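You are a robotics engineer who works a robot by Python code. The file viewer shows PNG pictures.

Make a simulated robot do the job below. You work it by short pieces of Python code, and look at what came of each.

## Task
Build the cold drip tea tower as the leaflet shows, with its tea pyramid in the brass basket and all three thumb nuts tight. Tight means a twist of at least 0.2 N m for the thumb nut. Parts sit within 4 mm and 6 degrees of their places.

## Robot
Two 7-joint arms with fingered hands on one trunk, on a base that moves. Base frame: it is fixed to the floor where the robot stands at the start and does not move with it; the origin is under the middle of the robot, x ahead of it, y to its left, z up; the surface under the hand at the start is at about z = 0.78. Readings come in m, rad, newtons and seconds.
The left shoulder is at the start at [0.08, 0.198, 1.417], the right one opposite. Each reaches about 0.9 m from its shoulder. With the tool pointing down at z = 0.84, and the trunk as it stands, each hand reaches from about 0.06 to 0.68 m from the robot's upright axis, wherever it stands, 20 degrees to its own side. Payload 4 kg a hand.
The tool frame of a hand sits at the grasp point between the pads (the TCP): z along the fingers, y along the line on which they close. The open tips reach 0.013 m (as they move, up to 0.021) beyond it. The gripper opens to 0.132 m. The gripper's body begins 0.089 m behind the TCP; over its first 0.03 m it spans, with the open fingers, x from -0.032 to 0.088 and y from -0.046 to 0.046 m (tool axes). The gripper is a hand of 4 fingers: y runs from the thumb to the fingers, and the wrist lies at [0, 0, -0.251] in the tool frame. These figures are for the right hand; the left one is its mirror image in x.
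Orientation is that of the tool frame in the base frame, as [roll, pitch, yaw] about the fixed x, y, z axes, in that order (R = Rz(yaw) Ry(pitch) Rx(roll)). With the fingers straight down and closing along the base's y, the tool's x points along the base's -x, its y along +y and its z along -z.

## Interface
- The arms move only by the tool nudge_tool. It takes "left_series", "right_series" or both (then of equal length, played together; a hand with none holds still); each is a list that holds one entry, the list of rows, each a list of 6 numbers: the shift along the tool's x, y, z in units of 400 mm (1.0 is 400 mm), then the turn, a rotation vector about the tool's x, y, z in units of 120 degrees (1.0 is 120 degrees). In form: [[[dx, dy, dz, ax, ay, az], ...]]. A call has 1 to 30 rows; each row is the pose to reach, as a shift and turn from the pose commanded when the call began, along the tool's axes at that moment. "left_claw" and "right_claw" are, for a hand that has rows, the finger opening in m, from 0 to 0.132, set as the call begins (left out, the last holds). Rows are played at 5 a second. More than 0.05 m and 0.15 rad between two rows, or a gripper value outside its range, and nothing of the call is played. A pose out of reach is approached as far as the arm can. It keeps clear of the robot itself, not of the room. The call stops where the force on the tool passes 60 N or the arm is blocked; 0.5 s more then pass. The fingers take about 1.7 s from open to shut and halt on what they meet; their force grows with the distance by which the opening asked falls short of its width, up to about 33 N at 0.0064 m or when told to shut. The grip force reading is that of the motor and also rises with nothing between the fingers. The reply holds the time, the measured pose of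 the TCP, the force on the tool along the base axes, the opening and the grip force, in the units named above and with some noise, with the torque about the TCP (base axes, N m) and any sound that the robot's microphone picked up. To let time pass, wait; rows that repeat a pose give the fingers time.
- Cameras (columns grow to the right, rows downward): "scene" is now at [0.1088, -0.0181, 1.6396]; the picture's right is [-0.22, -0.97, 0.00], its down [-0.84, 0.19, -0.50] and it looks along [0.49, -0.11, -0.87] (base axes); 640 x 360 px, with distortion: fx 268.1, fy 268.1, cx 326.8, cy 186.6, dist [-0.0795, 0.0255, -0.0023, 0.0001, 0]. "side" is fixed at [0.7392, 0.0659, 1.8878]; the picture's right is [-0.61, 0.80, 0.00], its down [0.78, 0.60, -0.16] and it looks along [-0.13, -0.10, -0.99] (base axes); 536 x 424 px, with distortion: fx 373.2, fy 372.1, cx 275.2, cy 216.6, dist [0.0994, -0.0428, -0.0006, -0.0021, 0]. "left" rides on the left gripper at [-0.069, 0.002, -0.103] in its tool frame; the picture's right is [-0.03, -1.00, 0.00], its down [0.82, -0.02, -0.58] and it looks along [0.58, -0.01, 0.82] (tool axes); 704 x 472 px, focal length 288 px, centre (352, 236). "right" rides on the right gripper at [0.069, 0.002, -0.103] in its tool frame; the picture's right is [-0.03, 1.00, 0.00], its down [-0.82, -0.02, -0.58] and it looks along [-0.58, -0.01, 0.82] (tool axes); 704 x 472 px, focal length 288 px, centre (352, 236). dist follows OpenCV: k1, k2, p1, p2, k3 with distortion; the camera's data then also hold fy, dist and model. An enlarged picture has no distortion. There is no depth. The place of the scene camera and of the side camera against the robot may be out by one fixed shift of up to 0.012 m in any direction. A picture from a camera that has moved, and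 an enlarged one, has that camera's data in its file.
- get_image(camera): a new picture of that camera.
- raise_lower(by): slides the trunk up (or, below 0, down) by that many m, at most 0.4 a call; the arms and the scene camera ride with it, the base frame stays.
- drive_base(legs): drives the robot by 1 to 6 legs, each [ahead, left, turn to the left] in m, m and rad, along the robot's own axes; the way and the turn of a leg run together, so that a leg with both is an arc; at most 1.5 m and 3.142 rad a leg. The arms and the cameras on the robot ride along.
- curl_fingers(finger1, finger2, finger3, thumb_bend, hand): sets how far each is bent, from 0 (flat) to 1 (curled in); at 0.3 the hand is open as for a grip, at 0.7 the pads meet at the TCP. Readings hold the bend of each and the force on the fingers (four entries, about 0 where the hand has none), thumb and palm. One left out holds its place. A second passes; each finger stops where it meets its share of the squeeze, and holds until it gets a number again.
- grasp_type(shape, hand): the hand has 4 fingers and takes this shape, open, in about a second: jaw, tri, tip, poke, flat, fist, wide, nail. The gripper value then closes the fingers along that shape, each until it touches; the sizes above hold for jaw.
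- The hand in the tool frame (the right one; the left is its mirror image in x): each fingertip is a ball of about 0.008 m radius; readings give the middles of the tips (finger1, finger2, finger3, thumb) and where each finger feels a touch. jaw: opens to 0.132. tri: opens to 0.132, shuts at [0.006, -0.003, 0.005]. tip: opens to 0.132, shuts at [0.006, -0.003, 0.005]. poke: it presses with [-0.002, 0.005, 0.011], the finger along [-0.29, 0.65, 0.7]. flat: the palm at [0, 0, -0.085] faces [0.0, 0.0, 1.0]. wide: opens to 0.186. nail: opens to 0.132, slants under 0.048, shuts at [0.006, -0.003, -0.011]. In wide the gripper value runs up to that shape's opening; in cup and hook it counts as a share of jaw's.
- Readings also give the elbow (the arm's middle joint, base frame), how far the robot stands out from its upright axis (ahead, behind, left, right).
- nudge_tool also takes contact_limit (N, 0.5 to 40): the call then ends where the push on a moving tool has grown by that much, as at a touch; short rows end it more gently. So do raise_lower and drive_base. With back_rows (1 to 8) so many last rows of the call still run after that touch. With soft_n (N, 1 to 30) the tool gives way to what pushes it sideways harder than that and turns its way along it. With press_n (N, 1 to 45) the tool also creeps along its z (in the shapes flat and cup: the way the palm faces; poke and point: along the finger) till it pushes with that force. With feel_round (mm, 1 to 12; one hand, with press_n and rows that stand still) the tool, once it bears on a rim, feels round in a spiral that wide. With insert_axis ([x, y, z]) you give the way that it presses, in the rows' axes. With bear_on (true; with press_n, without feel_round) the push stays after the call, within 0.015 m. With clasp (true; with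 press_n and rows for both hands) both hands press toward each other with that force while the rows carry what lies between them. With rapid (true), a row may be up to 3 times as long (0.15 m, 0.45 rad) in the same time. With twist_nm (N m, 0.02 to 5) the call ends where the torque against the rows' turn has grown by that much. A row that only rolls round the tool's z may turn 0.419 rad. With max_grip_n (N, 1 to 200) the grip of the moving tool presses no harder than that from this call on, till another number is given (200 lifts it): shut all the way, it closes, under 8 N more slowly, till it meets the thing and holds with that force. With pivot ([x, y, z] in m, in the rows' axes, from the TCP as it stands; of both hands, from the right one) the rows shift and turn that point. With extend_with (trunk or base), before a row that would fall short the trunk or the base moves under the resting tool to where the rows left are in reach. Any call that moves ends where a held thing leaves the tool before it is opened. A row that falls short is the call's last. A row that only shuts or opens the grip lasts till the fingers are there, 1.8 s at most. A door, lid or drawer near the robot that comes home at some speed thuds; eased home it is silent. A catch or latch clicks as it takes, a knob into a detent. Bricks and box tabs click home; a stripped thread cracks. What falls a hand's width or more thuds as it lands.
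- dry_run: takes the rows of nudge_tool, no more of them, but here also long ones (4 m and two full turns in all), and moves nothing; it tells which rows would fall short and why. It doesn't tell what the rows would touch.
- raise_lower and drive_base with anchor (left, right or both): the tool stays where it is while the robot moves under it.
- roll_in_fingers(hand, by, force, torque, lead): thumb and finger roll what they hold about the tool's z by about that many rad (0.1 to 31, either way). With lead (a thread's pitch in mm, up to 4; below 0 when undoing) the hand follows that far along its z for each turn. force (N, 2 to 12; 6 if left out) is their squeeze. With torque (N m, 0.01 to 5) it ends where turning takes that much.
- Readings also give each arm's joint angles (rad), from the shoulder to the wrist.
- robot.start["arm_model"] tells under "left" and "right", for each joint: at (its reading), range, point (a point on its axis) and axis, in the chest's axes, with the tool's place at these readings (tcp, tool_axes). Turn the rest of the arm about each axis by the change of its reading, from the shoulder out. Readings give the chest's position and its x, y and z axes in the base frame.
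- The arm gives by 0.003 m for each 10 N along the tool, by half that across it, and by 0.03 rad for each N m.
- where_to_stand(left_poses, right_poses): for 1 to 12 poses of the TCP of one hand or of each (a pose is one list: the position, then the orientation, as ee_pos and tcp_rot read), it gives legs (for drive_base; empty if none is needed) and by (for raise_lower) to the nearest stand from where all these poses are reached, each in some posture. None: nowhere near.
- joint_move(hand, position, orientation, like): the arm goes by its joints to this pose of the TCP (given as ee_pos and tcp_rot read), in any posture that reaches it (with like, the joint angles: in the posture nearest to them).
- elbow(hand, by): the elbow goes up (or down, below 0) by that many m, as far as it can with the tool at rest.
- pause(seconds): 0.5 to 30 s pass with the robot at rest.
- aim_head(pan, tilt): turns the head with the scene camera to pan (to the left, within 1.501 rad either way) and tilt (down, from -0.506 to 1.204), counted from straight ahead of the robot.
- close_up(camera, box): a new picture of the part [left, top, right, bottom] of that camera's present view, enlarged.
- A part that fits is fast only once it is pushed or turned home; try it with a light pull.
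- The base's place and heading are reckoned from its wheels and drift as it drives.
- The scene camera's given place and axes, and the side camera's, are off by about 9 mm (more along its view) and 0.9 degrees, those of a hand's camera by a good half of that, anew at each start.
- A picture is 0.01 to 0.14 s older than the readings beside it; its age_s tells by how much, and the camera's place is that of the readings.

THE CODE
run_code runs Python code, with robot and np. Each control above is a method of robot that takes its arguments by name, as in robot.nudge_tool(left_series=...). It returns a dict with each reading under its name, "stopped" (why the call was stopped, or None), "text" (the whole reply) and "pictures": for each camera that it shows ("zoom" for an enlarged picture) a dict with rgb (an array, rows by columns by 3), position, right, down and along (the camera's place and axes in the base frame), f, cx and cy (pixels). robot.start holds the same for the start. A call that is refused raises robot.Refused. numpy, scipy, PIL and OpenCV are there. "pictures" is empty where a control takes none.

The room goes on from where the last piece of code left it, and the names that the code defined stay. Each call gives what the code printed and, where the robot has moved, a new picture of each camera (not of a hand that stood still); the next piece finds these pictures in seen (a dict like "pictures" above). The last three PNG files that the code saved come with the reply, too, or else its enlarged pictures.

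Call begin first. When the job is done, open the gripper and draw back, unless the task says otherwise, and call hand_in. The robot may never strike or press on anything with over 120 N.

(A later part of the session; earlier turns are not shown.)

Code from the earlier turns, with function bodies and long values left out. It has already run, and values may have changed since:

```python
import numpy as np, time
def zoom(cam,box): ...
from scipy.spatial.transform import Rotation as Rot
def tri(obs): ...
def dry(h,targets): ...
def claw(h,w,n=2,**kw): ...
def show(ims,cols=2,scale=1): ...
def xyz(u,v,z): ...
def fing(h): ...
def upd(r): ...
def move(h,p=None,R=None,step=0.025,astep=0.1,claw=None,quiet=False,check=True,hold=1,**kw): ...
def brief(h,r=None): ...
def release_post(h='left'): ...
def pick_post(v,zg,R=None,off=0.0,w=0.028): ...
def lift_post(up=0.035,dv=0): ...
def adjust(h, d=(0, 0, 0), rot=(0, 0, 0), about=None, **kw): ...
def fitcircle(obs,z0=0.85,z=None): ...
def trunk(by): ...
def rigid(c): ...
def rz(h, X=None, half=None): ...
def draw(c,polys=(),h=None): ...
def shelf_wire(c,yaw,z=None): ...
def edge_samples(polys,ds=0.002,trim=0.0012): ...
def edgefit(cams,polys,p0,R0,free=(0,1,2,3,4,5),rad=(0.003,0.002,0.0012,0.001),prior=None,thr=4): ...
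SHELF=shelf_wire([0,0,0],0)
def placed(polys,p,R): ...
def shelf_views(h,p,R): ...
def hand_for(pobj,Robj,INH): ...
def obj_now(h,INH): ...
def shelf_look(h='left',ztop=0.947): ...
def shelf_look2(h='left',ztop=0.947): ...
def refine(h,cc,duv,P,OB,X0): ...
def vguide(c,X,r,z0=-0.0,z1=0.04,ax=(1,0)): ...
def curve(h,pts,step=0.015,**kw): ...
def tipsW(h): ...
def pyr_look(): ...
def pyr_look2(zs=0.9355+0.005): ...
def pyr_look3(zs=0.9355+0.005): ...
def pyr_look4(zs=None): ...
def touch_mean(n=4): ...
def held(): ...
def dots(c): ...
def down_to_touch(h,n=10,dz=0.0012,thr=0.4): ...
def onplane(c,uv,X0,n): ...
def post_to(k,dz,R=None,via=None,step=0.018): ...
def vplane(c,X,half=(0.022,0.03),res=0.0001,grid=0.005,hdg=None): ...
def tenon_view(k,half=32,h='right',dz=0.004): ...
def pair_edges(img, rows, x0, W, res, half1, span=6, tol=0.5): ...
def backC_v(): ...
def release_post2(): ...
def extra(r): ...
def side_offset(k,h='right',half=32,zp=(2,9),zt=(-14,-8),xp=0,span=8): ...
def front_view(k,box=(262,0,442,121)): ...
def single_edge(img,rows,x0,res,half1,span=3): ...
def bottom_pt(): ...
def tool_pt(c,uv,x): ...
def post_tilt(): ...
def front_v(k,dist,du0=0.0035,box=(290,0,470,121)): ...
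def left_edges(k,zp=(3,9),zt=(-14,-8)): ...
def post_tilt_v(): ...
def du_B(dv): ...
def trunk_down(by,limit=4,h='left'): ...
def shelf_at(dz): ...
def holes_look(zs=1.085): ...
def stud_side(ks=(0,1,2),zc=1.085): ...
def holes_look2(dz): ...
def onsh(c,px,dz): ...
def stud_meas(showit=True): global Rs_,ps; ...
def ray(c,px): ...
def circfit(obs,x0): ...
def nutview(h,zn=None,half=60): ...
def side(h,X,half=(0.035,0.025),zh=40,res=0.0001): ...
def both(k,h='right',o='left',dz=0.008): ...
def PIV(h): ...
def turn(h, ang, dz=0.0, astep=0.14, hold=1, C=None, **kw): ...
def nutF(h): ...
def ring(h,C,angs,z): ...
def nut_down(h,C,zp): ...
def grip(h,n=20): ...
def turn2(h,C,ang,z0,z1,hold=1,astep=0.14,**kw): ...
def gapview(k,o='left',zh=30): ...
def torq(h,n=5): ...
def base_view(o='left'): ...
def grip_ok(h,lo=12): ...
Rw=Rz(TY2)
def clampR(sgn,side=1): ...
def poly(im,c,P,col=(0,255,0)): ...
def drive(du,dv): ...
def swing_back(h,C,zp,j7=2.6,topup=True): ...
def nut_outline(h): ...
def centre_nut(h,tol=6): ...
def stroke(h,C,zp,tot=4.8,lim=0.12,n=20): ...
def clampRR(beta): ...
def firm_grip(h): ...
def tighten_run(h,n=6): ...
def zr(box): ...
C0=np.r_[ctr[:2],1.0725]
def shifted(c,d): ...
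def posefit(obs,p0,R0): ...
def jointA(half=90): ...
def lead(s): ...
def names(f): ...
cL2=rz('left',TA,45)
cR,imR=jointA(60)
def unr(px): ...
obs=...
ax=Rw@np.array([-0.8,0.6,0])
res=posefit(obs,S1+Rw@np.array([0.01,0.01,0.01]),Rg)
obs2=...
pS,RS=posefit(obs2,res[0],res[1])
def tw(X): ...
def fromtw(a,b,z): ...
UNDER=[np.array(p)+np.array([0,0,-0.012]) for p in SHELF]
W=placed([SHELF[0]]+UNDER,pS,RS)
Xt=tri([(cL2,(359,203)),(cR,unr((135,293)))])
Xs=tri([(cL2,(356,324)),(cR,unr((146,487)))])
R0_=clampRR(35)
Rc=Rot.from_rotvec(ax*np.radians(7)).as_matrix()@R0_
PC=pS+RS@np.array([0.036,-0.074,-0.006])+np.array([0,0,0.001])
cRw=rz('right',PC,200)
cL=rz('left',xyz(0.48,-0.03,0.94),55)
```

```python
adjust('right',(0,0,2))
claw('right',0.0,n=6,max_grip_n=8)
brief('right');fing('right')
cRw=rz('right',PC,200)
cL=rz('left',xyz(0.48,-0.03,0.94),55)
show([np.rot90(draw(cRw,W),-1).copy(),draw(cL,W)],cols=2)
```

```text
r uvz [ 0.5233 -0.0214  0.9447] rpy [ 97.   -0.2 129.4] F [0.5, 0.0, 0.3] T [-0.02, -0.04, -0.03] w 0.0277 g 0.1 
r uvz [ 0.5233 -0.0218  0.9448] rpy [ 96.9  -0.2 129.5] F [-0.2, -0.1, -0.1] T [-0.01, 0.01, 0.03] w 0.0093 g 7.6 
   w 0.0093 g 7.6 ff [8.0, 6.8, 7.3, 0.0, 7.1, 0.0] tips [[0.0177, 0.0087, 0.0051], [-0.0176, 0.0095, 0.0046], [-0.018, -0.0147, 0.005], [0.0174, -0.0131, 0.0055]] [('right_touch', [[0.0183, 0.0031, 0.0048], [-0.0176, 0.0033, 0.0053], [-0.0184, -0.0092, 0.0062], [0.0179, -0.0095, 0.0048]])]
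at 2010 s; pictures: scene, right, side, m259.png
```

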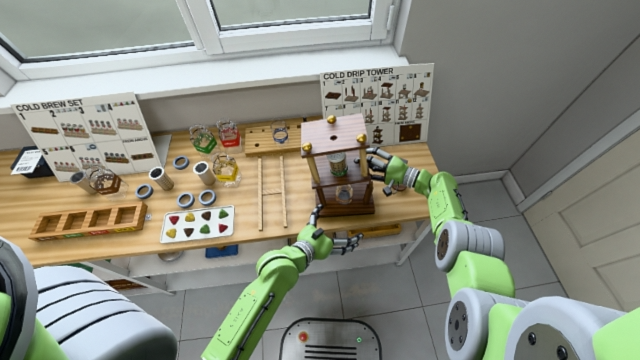

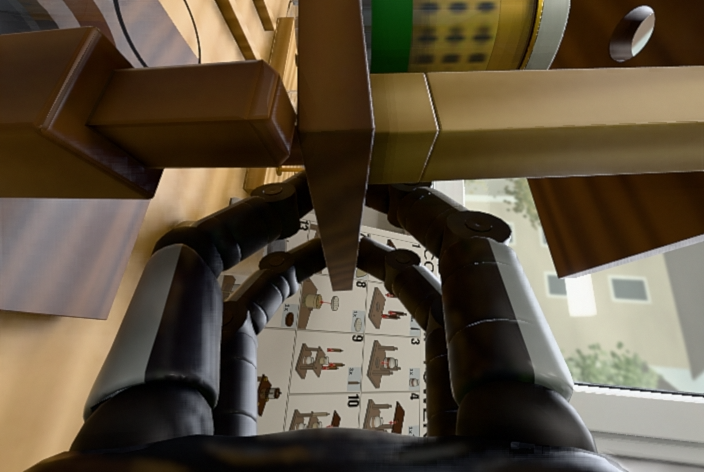

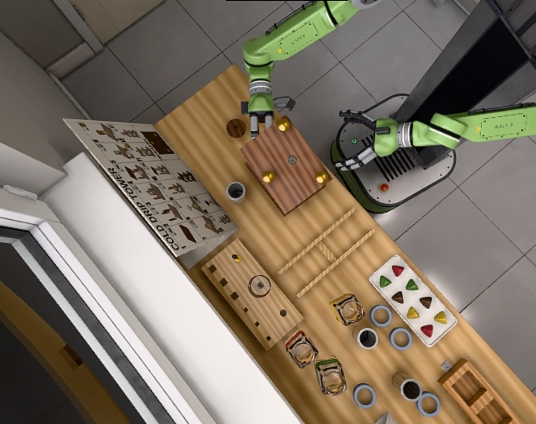

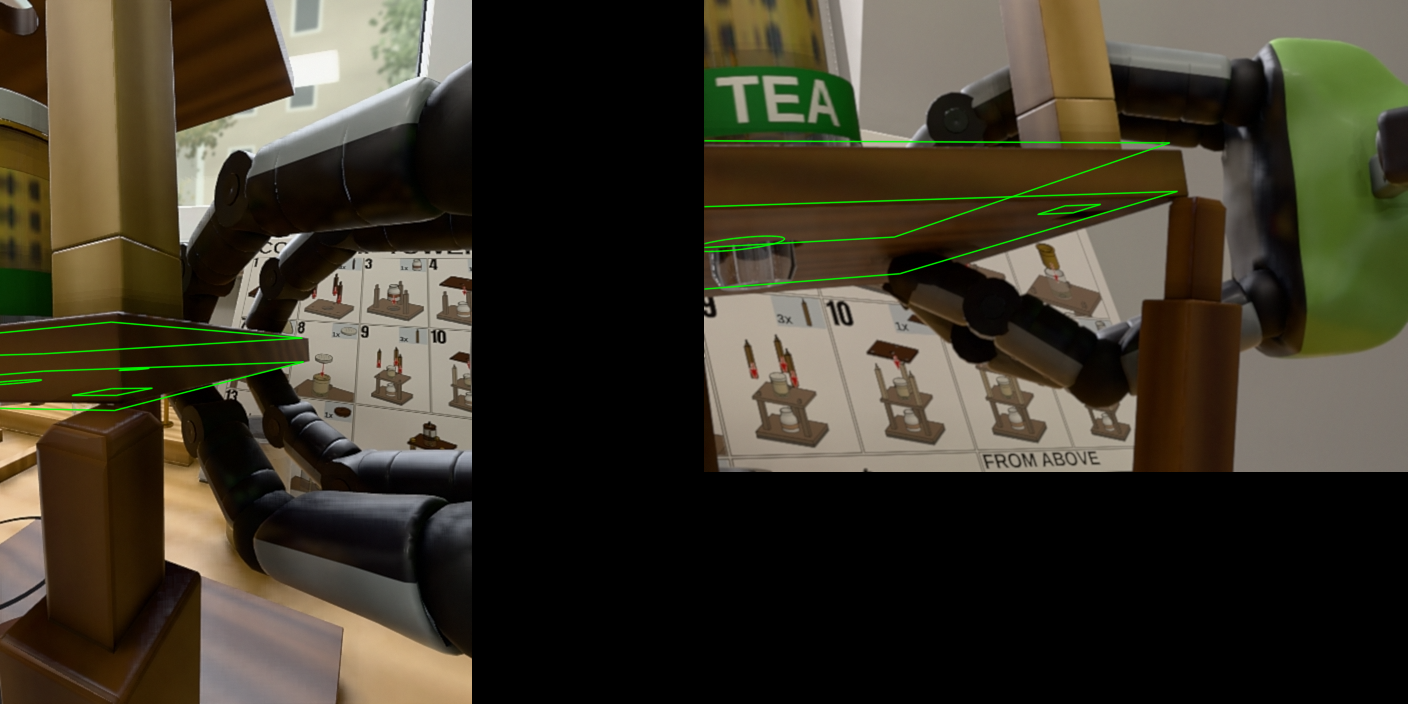

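```python
claw('right',0.0,n=4,max_grip_n=20)
brief('right');fing('right')
adjust('right',(0,0,2.5))
fing('right')
def vA(hl=45):
    global cRw,cL
    cRw=rz('right',fromtw(-25,-62,945),110)
    cL=rz('left',fromtw(-25,-62,940),hl)
    show([np.rot90(cRw['rgb'],-1).copy(),cL['rgb']],cols=2)
vA()
```

```text
r uvz [ 0.5235 -0.0216  0.9447] rpy [ 97.   -0.2 129.5] F [-1.2, 0.9, 0.3] T [0.03, 0.09, 0.01] w 0.0101 g 20.5 
   w 0.0101 g 20.5 ff [19.3, 17.2, 18.3, 0.1, 18.3, 0.1] tips [[0.0174, 0.0078, 0.0046], [-0.018, 0.0086, 0.0039], [-0.0183, -0.0144, 0.0042], [0.0181, -0.0138, 0.0035]] [('right_touch', [[0.0175, 0.0033, 0.0052], [-0.0171, 0.003, 0.0039], [-0.0181, -0.0096, 0.0052], [0.0178, -0.0082, 0.0049]])]
r uvz [ 0.5236 -0.0214  0.9482] rpy [ 97.1  -0.3 129.5] F [-1.2, 1.4, -3.0] T [-0.01, 0.1, 0.0] w 0.0102 g 19.7 
   w 0.0102 g 19.7 ff [19.1, 16.9, 20.0, 0.0, 19.7, 0.1] tips [[0.0174, 0.0078, 0.0046], [-0.018, 0.0086, 0.0039], [-0.0183, -0.0144, 0.0042], [0.0182, -0.0139, 0.0056]] [('right_touch', [[0.0181, 0.003, 0.0042], [-0.0177, 0.0033, 0.0047], [-0.0183, -0.0087, 0.0051], [0.0183, -0.0086, 0.0054]])]
at 2012 s; pictures: scene, side, m260.png
```

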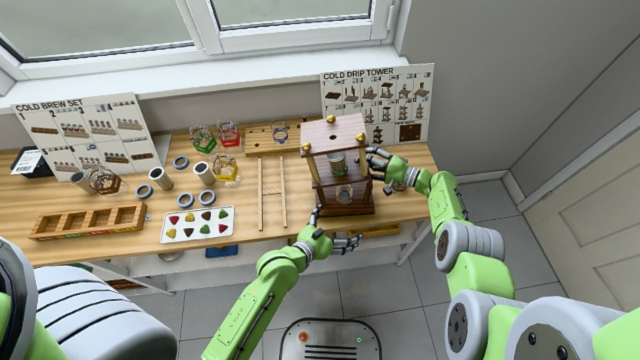

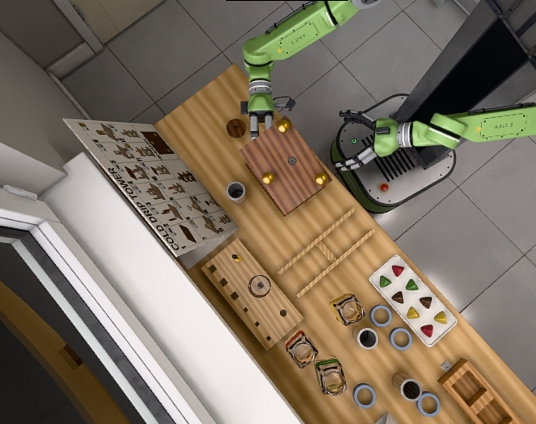

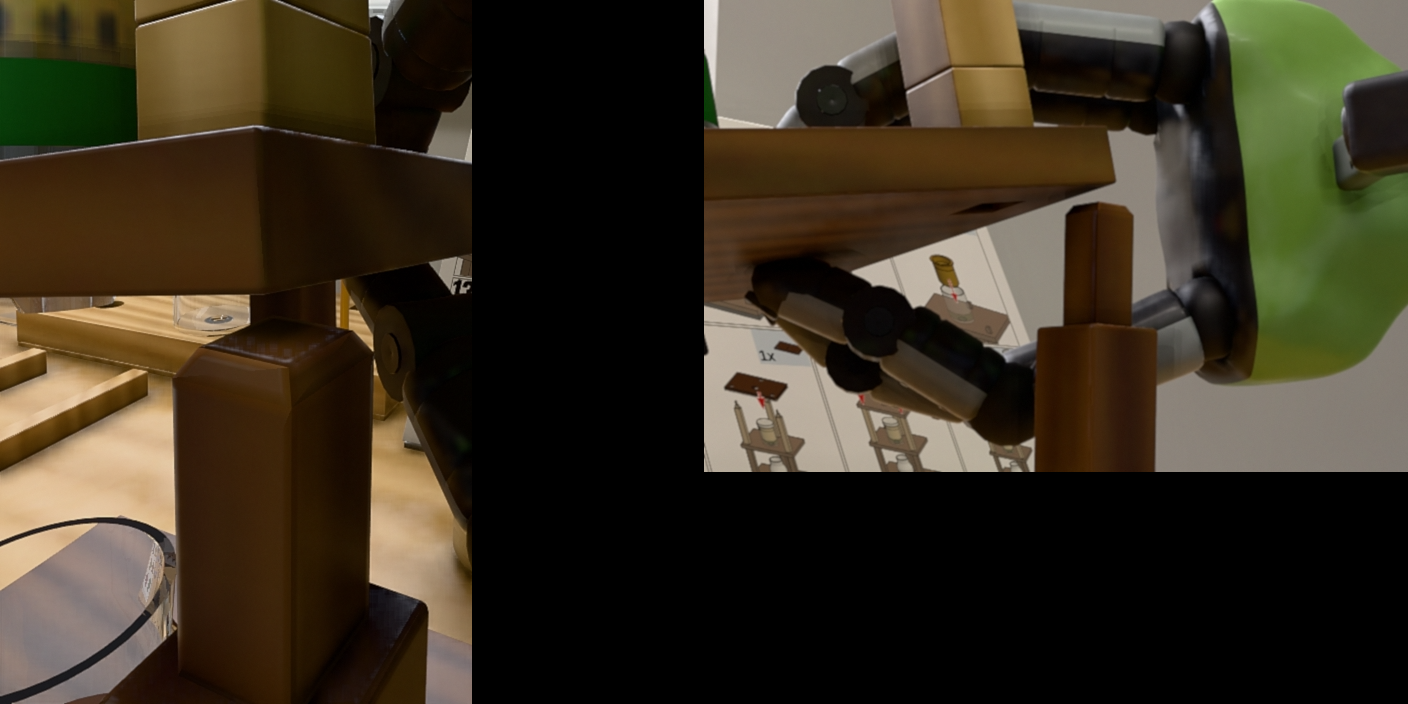

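```python
def Ft(h='right',s=0.8):
    r=robot.pause(seconds=s); upd(r)
    F=np.array(r[h+'_force']) if h+'_force' in r else None
    return r
r=Ft(); print([k for k in r.keys()])
```

```text
['stopped', 'text', 'time_s', 'left_ee_pos', 'left_tcp_rot', 'left_ft_force', 'left_mean force', 'left_ft_torque', 'left_grip_width', 'left_finger_force', 'left_shape', 'left_bend', 'left_finger forces', 'left_fingertips', 'left_joint angles', 'left_elbow', 'right_ee_pos', 'right_tcp_rot', 'right_ft_force', 'right_mean force', 'right_ft_torque', 'right_grip_width', 'right_finger_force', 'right_shape', 'right_bend', 'right_finger forces', 'right_fingertips', 'right_touch', 'right_joint angles', 'right_elbow', 'trunk travel left (down, up)', 'robot x, y, heading', 'stands out', 'chest position', 'chest axes', 'head pan, tilt', 'stops so far', 'pictures']
at 2013 s; pictures: scene, side
```

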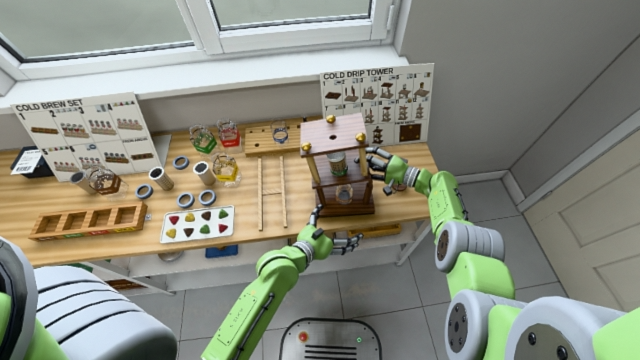

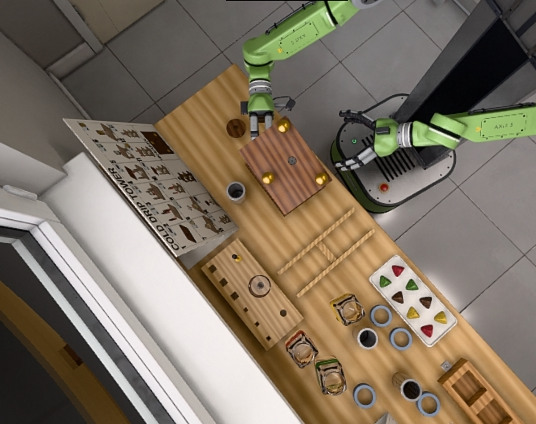

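```python
def Ft(h='right',s=0.8):
    r=robot.pause(seconds=s); upd(r)
    F=Rw.T@np.array(r[h+'_mean force']); T=Rw.T@np.array(r[h+'_ft_torque'])
    print('  F tower',F.round(1),'T',T.round(2),'tcp',tw(r[h+'_ee_pos']).round(1))
    return F
Ft()
adjust('right',(-5.5,-4.5,-0.5),contact_limit=6)
Ft();fing('right')
vA()
```

```text
F tower [-0.9  0.7 -4.1] T [-0.07  0.1   0.04] tcp [ 53.6 -53.4 948.4]
r uvz [ 0.518  -0.0258  0.9472] rpy [ 97.3  -0.2 129.4] F [1.7, 0.4, -3.4] T [-0.05, 0.05, -0.09] w 0.0102 g 19.6 
  F tower [ 1.2  1.1 -3.5] T [-0.03  0.03 -0.06] tcp [ 48.  -57.9 947.2]
   w 0.01 g 19.7 ff [19.1, 16.3, 19.3, 0.1, 19.3, 0.1] tips [[0.0174, 0.0078, 0.0046], [-0.018, 0.0086, 0.0039], [-0.0183, -0.0144, 0.0042], [0.0182, -0.0139, 0.0056]] [('right_touch', [[0.0183, 0.0036, 0.005], [-0.0173, 0.0032, 0.0045], [-0.018, -0.0092, 0.0044], [0.0176, -0.0086, 0.0049]])]
at 2016 s; pictures: scene, right, side, m261.png
```

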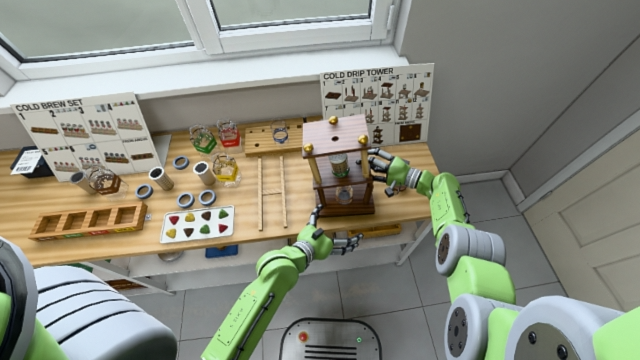

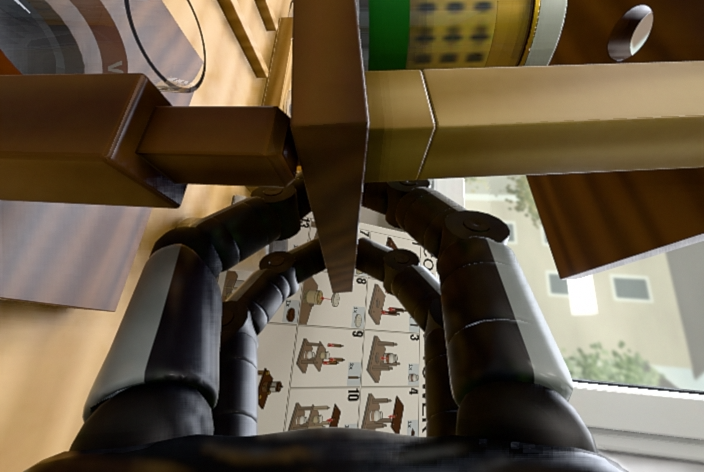

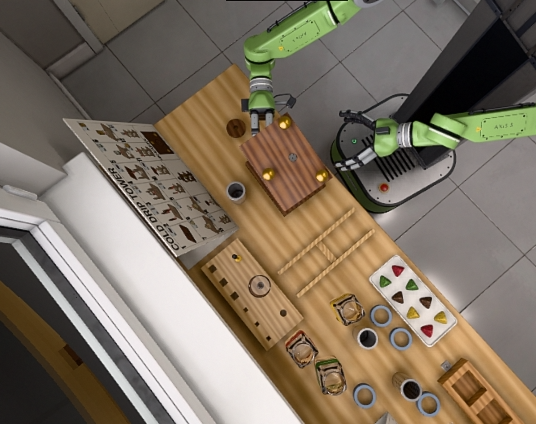

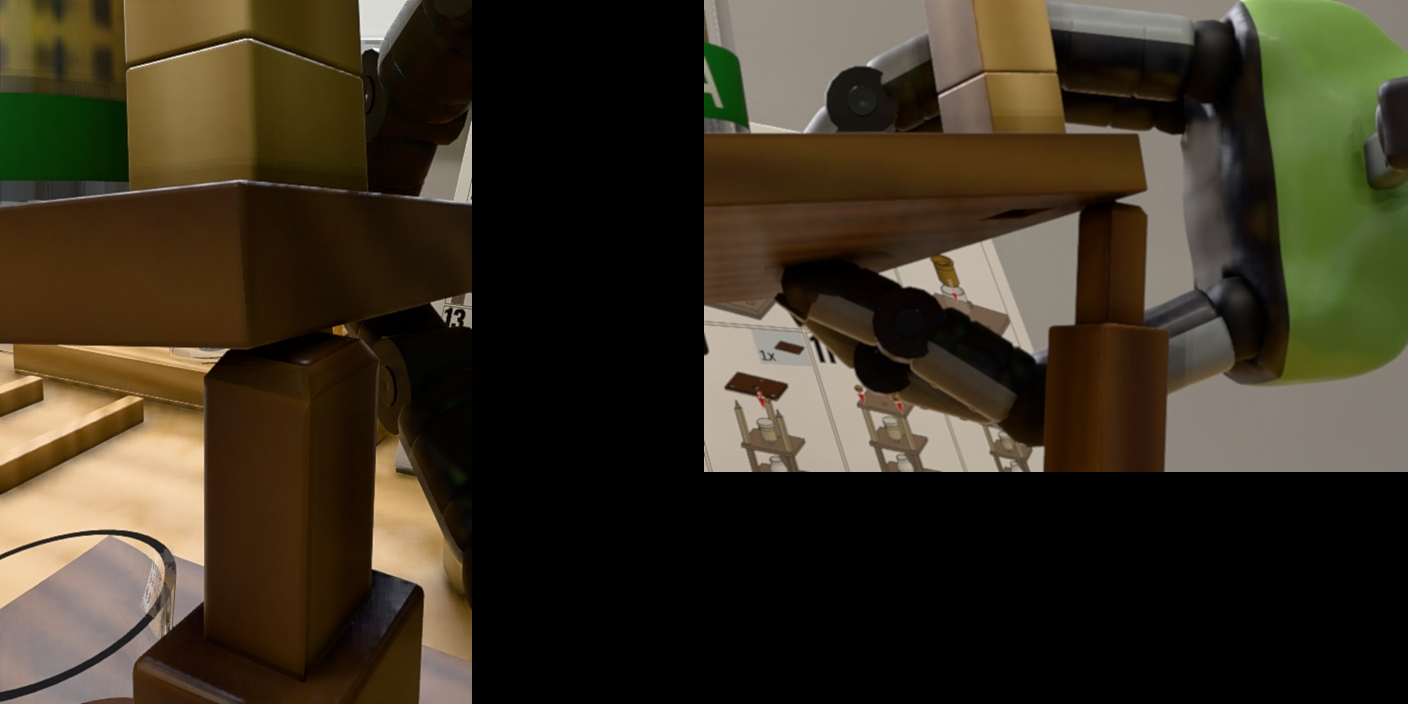

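```python
adjust('right',(0,0,3.5),contact_limit=6)
Ft()
adjust('right',(-4.5,-3.5,0),contact_limit=6)
Ft()
vA()
```

```text
r uvz [ 0.5178 -0.0259  0.9497] rpy [ 97.3  -0.2 129.4] F [1.0, 1.3, -6.0] T [-0.11, 0.08, -0.09] w 0.0098 g 19.8 
  F tower [ 0.3  1.1 -5.2] T [-0.11  0.04 -0.09] tcp [ 48.  -57.9 949.7]
r uvz [ 0.5135 -0.0286  0.9509] rpy [ 97.3  -0.1 129.6] F [0.7, 1.8, -5.8] T [-0.14, -0.02, -0.04] w 0.0097 g 19.6 
  F tower [ 0.6  1.7 -5.4] T [-0.13 -0.06 -0.07] tcp [ 43.7 -61.1 950.9]
at 2020 s; pictures: scene, right, side, m262.png
```

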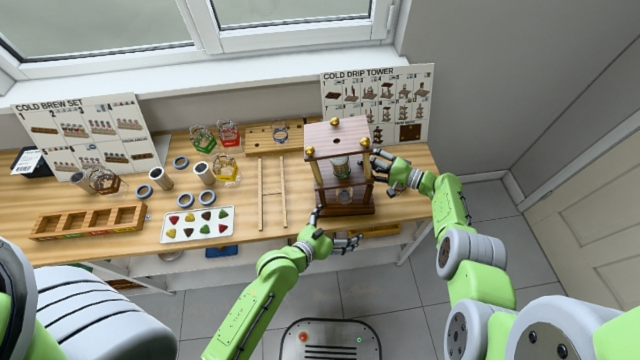

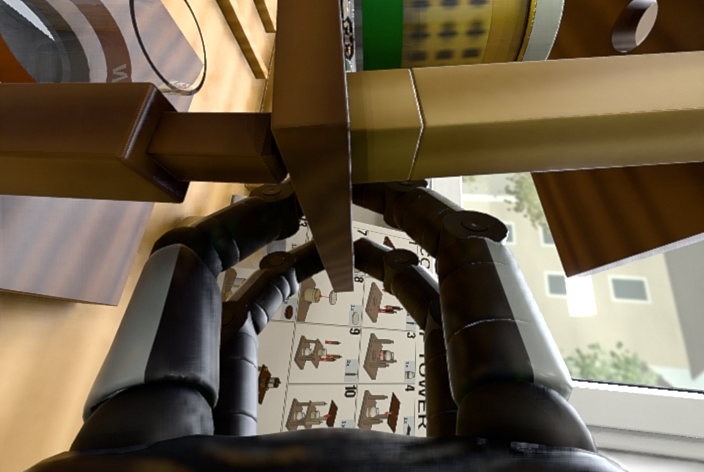

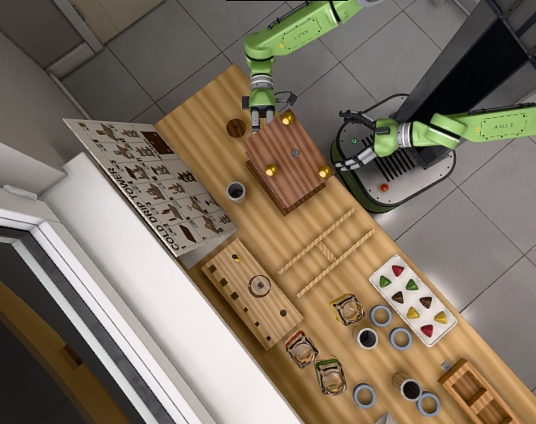

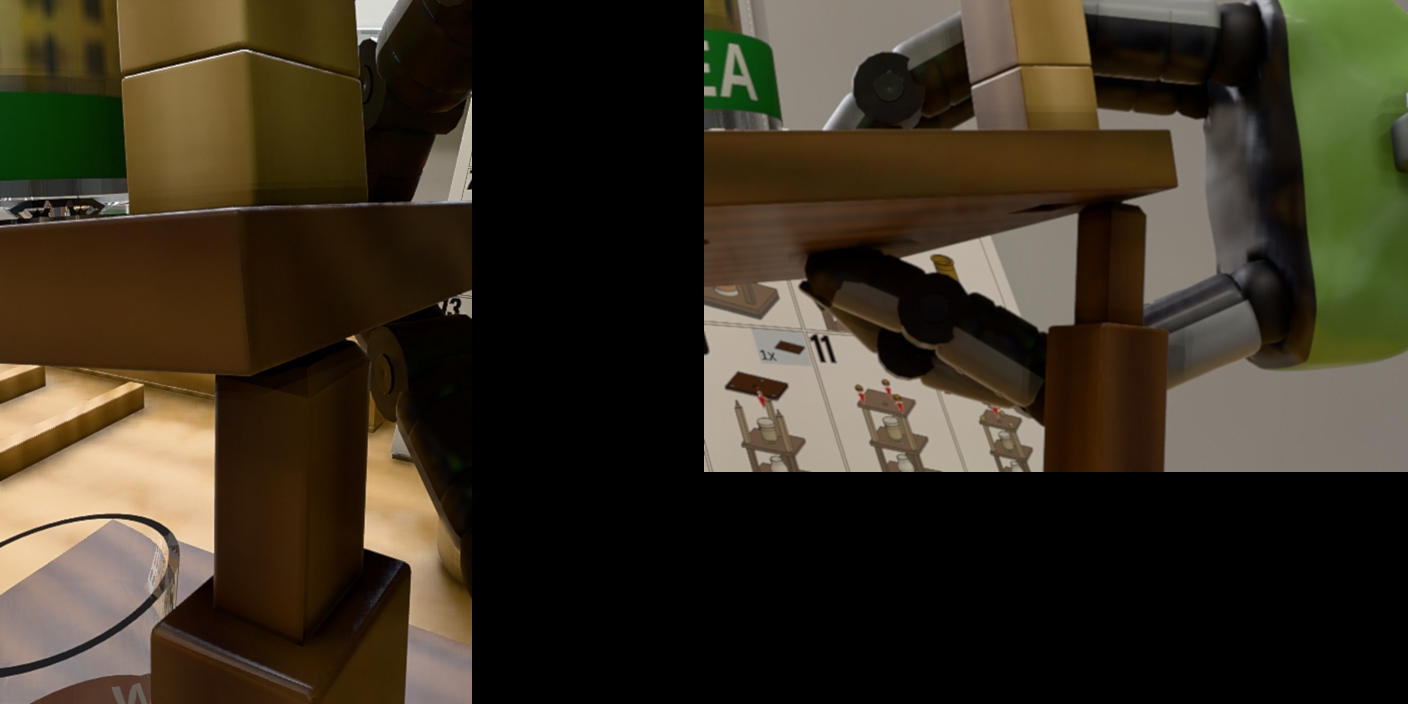

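```python
def feet():
    global fB,fC,fW
    fB=rz('left',fromtw(-30,74,808),32); fC=rz('left',fromtw(66,2,808),32); fW=rz('left',fromtw(0,0,900),190)
    fC2=rz('right',fromtw(66,2,808),60)
    show([fB['rgb'],fC['rgb'],fW['rgb'],fC2['rgb']],cols=2)
feet()
```

```text
at 2020 s; pictures: m263.png
```

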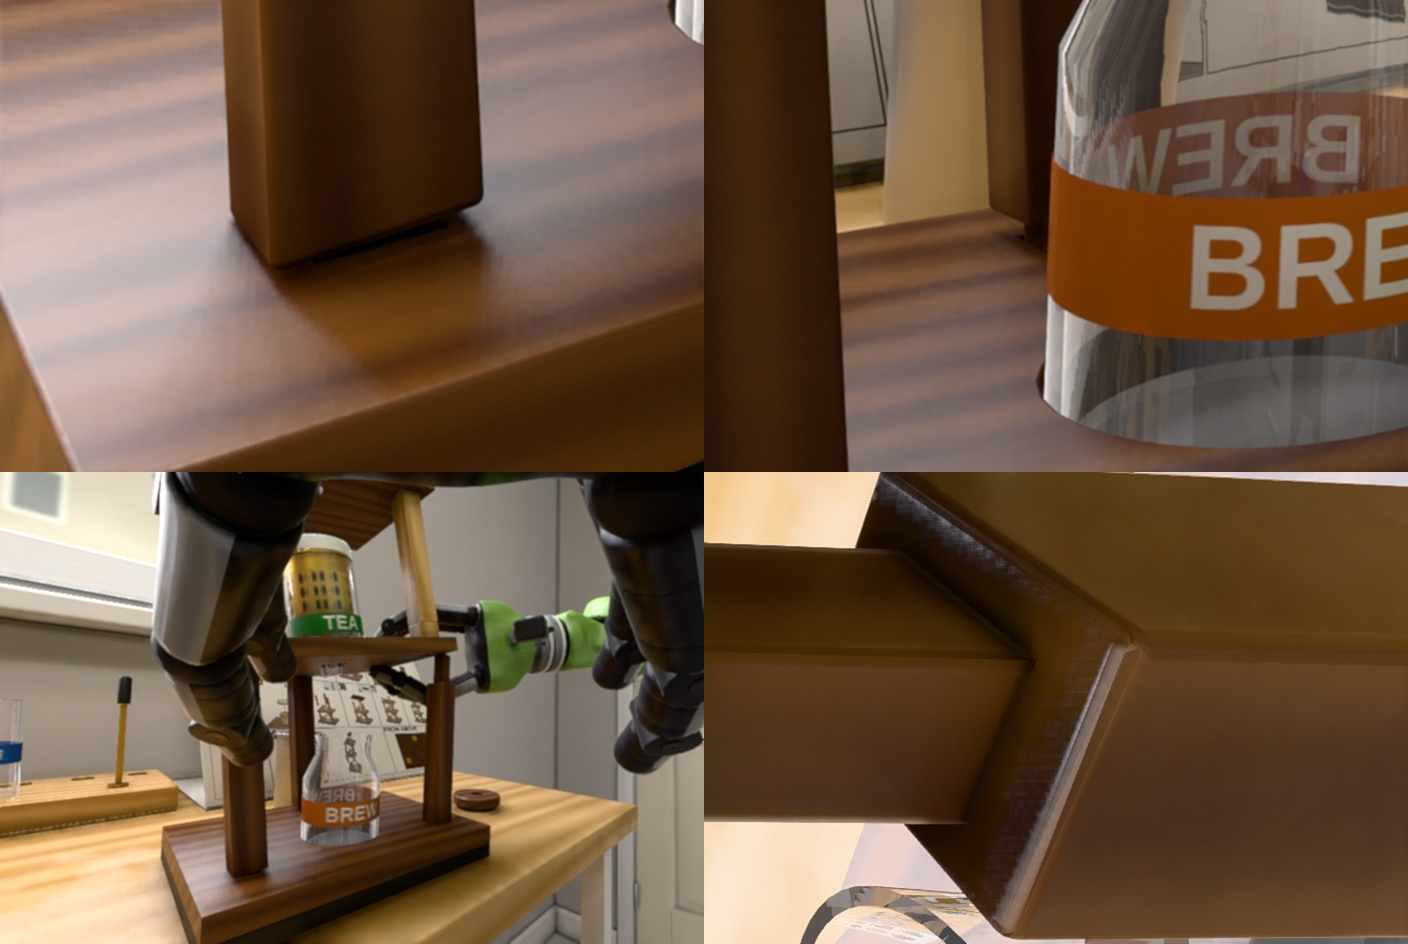

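```python
uC=rz('left',fromtw(72,6,925),45); uB=rz('left',fromtw(-20,78,925),70)
wR=rz('right',fromtw(30,-70,945),200)
show([uB['rgb'],uC['rgb']],cols=2)
show([np.rot90(wR['rgb'],-1).copy()],cols=1)
z=zoom('scene',[295,105,385,205]); show([z['rgb']],cols=1)
```

```text
at 2020 s; pictures: m264.png, m265.png, m266.png
```

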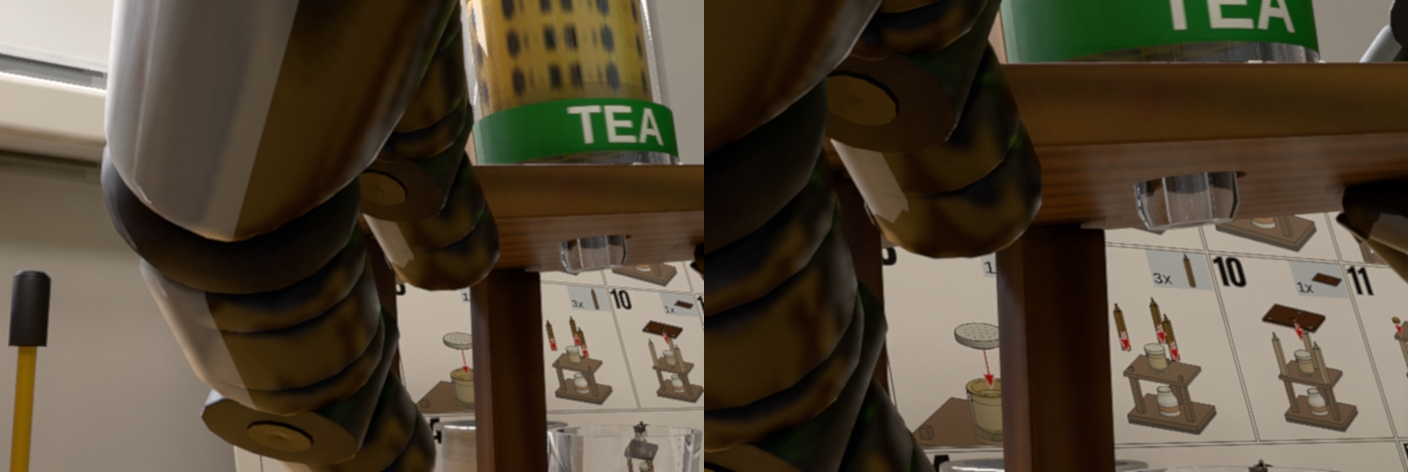

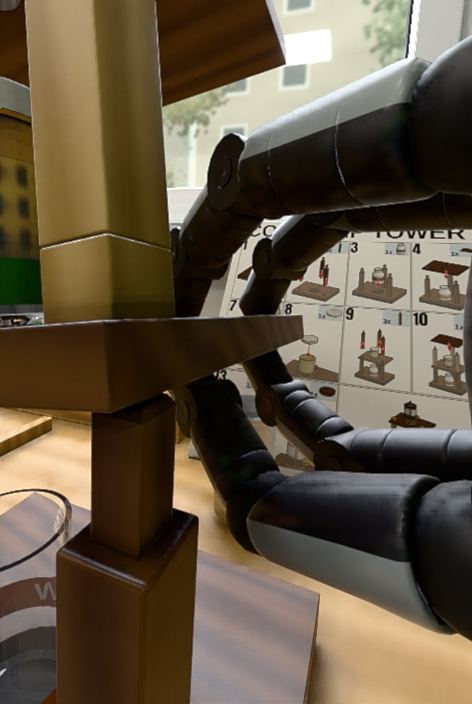

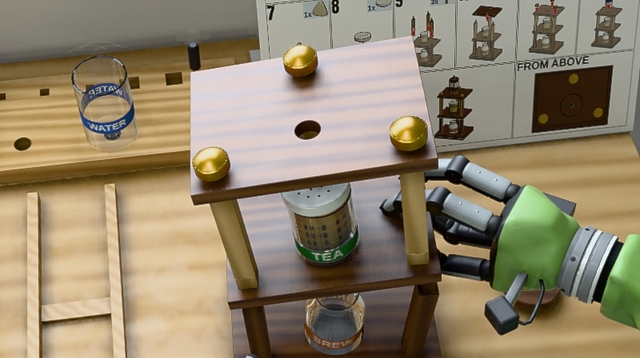

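```python
def shp(c,d):
    c=dict(c); c['position']=np.array(c['position'])+np.array(d); return c
dL=np.array([0,0,0.0025])
obs=[(shp(cL,dL),(-0.048,-0.09,0),(467,130)),(shp(cL,dL),(-0.048,-0.09,-0.012),(473,187)),(shp(cL,dL),(-0.028,-0.072,-0.012),(349,208)),
 (wR,(-0.048,-0.09,0),unr((106,320))),(wR,(-0.048,-0.09,-0.012),unr((109,414))),(wR,(0.085,-0.09,0),unr((302,316))),(wR,(0.085,-0.09,-0.012),unr((303,348))),
 (shp(uC,dL),(0,0,-0.012),(482,177))]
pS,RS=posefit(obs,pS,RS)
def rep():
    for nm,q in (('A',(-.028,-.072,-.012)),('B',(-.028,.072,-.012)),('C',(.068,0,-.012))):
        print(nm,tw(pS+RS@np.array(q)).round(1))
    print('normal',(Rw.T@RS[:,2]).round(3),'yaw',np.degrees(np.arctan2((Rw.T@RS[:,0])[1],(Rw.T@RS[:,0])[0])))
rep()
Xs=tri([(shp(cL,dL),(404,325)),(wR,unr((130,542)))]); print('shoulder',tw(Xs[0]),Xs[1])
Xt=tri([(shp(cL,dL),(409,207)),(wR,unr((133,405)))]); print('top',tw(Xt[0]),Xt[1])
W=placed([SHELF[0]]+UNDER,pS,RS)
show([draw(shp(cL,dL),W),draw(shp(uC,dL),W)],cols=2)
```

```text
shift(tower) [-10.9 -10.8   4.9] rot [ 0.7 -0.5 -0.9] res [0.3 0.7 1.1 0.1 0.2 1.9 1.9 0.4]
A [-22.9 -61.6 947.5]
B [-19.   81.1 928.7]
C [ 74.5   5.9 928.9]
normal [0.1   0.127 0.987] yaw -2.278491098150671
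shoulder [-30.7054 -72.7268 923.622 ] [1.2, 1.2]
top [-30.4536 -72.8562 947.9715] [0.5, 0.5]
at 2020 s; pictures: m267.png
```

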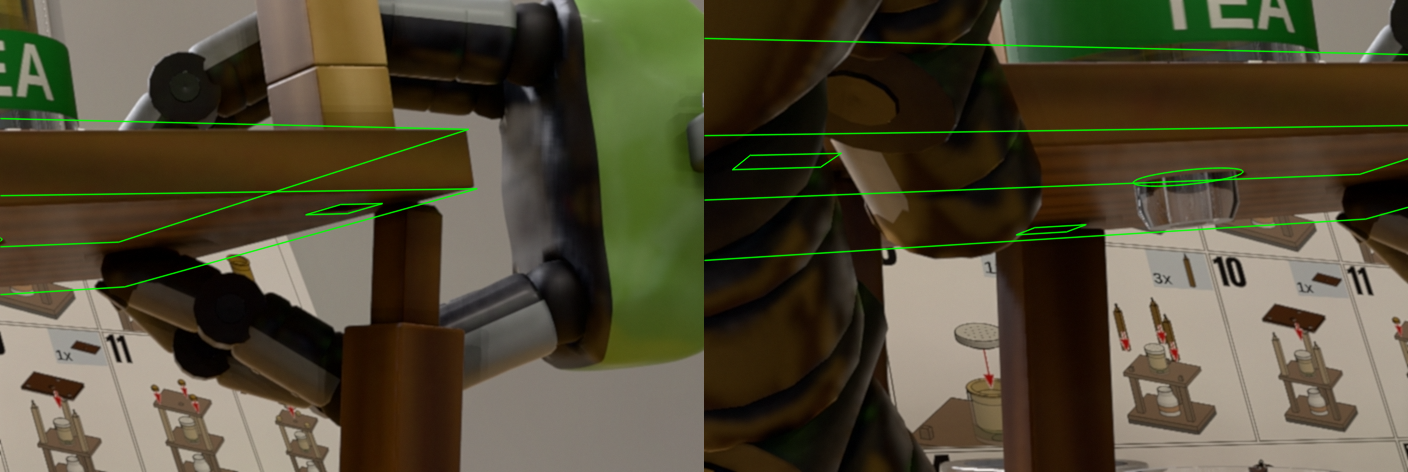

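```python
adjust('right',(0,0,2),contact_limit=6)
Ft()
adjust('right',(-3,-6,0),contact_limit=6)
Ft();fing('right')
vA(30)
fB=rz('left',fromtw(-30,74,808),32); fC=rz('left',fromtw(66,2,808),32)
show([fB['rgb'],fC['rgb']],cols=2)
```

```text
r uvz [ 0.5129 -0.0288  0.952 ] rpy [ 97.3   0.  129.6] F [0.1, 1.7, -6.4] T [-0.14, -0.02, 0.0] w 0.0098 g 20.3 
  F tower [-0.2  2.2 -7.3] T [-0.11 -0.07  0.  ] tcp [ 43.3 -61.2 952. ]
r uvz [ 0.5115 -0.033   0.954 ] rpy [ 97.2   0.  129.6] F [1.1, 4.7, -6.1] T [-0.11, -0.03, 0.04] w 0.0093 g 20.2 
  F tower [ 0.5  3.7 -5.2] T [-0.13 -0.07  0.06] tcp [ 40.5 -66.7 951.3]
   w 0.0093 g 20.0 ff [18.5, 15.8, 16.7, 0.0, 22.8, 0.1] tips [[0.0179, 0.0061, 0.0055], [-0.0177, 0.0082, 0.0053], [-0.0183, -0.0144, 0.0042], [0.0181, -0.0155, 0.005]] [('right_touch', [[0.0179, 0.0022, 0.0046], [-0.0195, 0.0031, 0.0054], [-0.0182, -0.0096, 0.0043], [0.0184, -0.0106, 0.0048]])]
at 2026 s; pictures: scene, right, side, m268.png, m269.png
```

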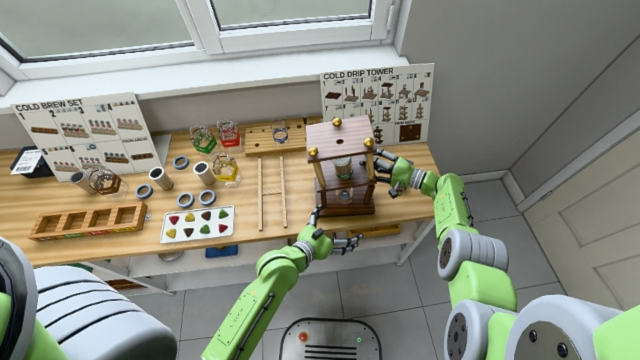

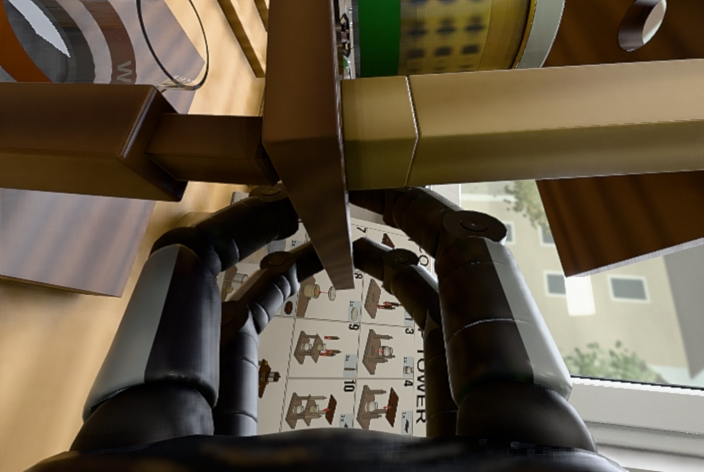

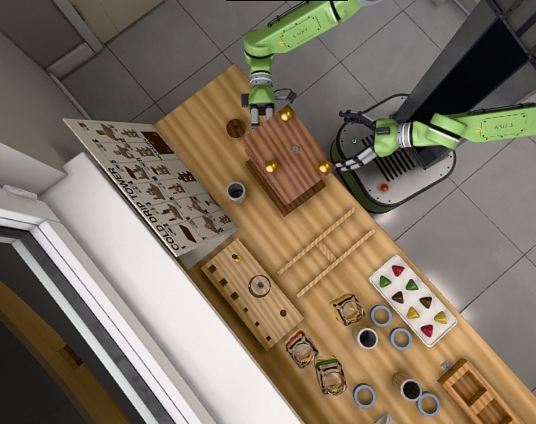

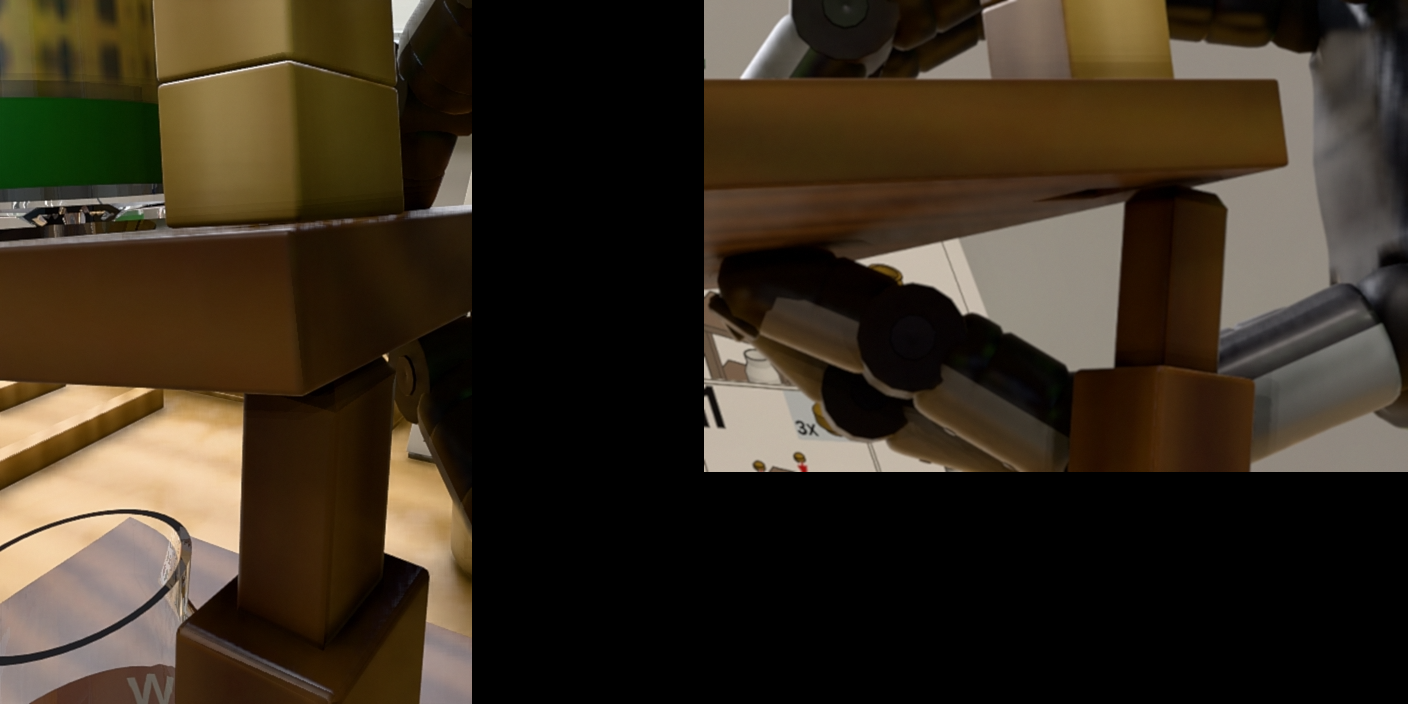

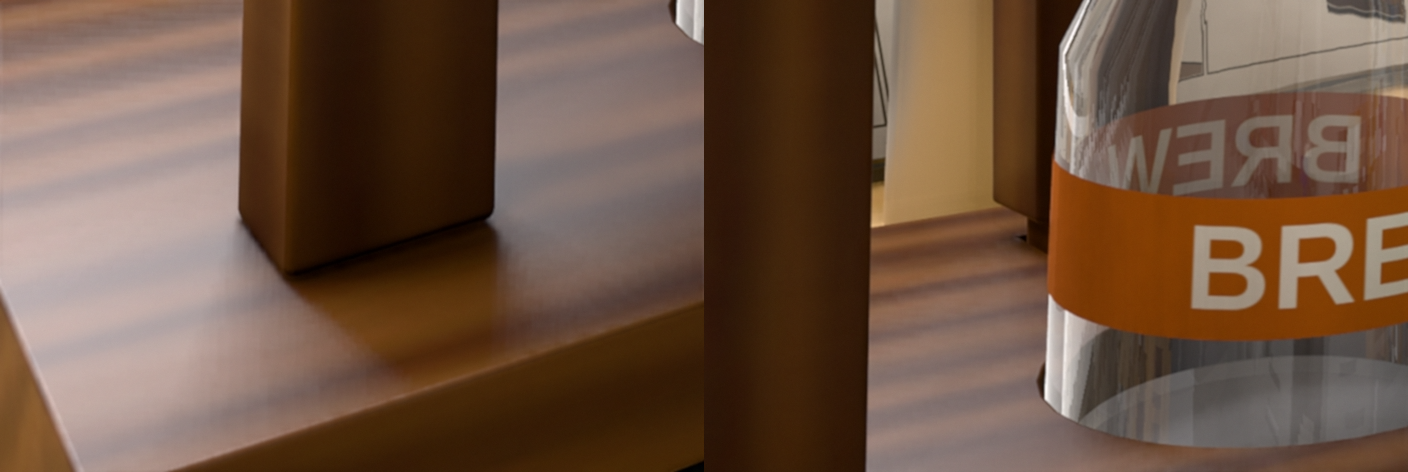

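```python
claw('right',0.0,n=3,max_grip_n=26)
adjust('right',(0,0,0),rot=(3*0.57,3*0.82,0),contact_limit=6)
Ft();fing('right')
vA(30)
fB=rz('left',fromtw(-30,74,808),32); fC=rz('left',fromtw(66,2,808),32)
show([fB['rgb'],fC['rgb']],cols=2)
```

```text
r uvz [ 0.5109 -0.0349  0.9524] rpy [ 97.5  -2.6 129.4] F [0.6, 1.1, -6.4] T [-0.32, -0.14, 0.0] w 0.0095 g 26.4 
  F tower [-0.1  2.1 -7.5] T [-0.27 -0.12 -0.03] tcp [ 41.2 -67.1 952.4]
   w 0.0095 g 25.8 ff [22.6, 23.2, 22.7, 0.0, 29.8, 0.0] tips [[0.0187, 0.0055, 0.004], [-0.0184, 0.0079, 0.0042], [-0.0173, -0.013, 0.0053], [0.0183, -0.0163, 0.0041]] [('right_touch', [[0.0191, 0.0, 0.0042], [-0.0192, 0.0033, 0.0051], [-0.0185, -0.0088, 0.0046], [0.0184, -0.0111, 0.0042]])]
at 2036 s; pictures: scene, side, m270.png, m271.png
```

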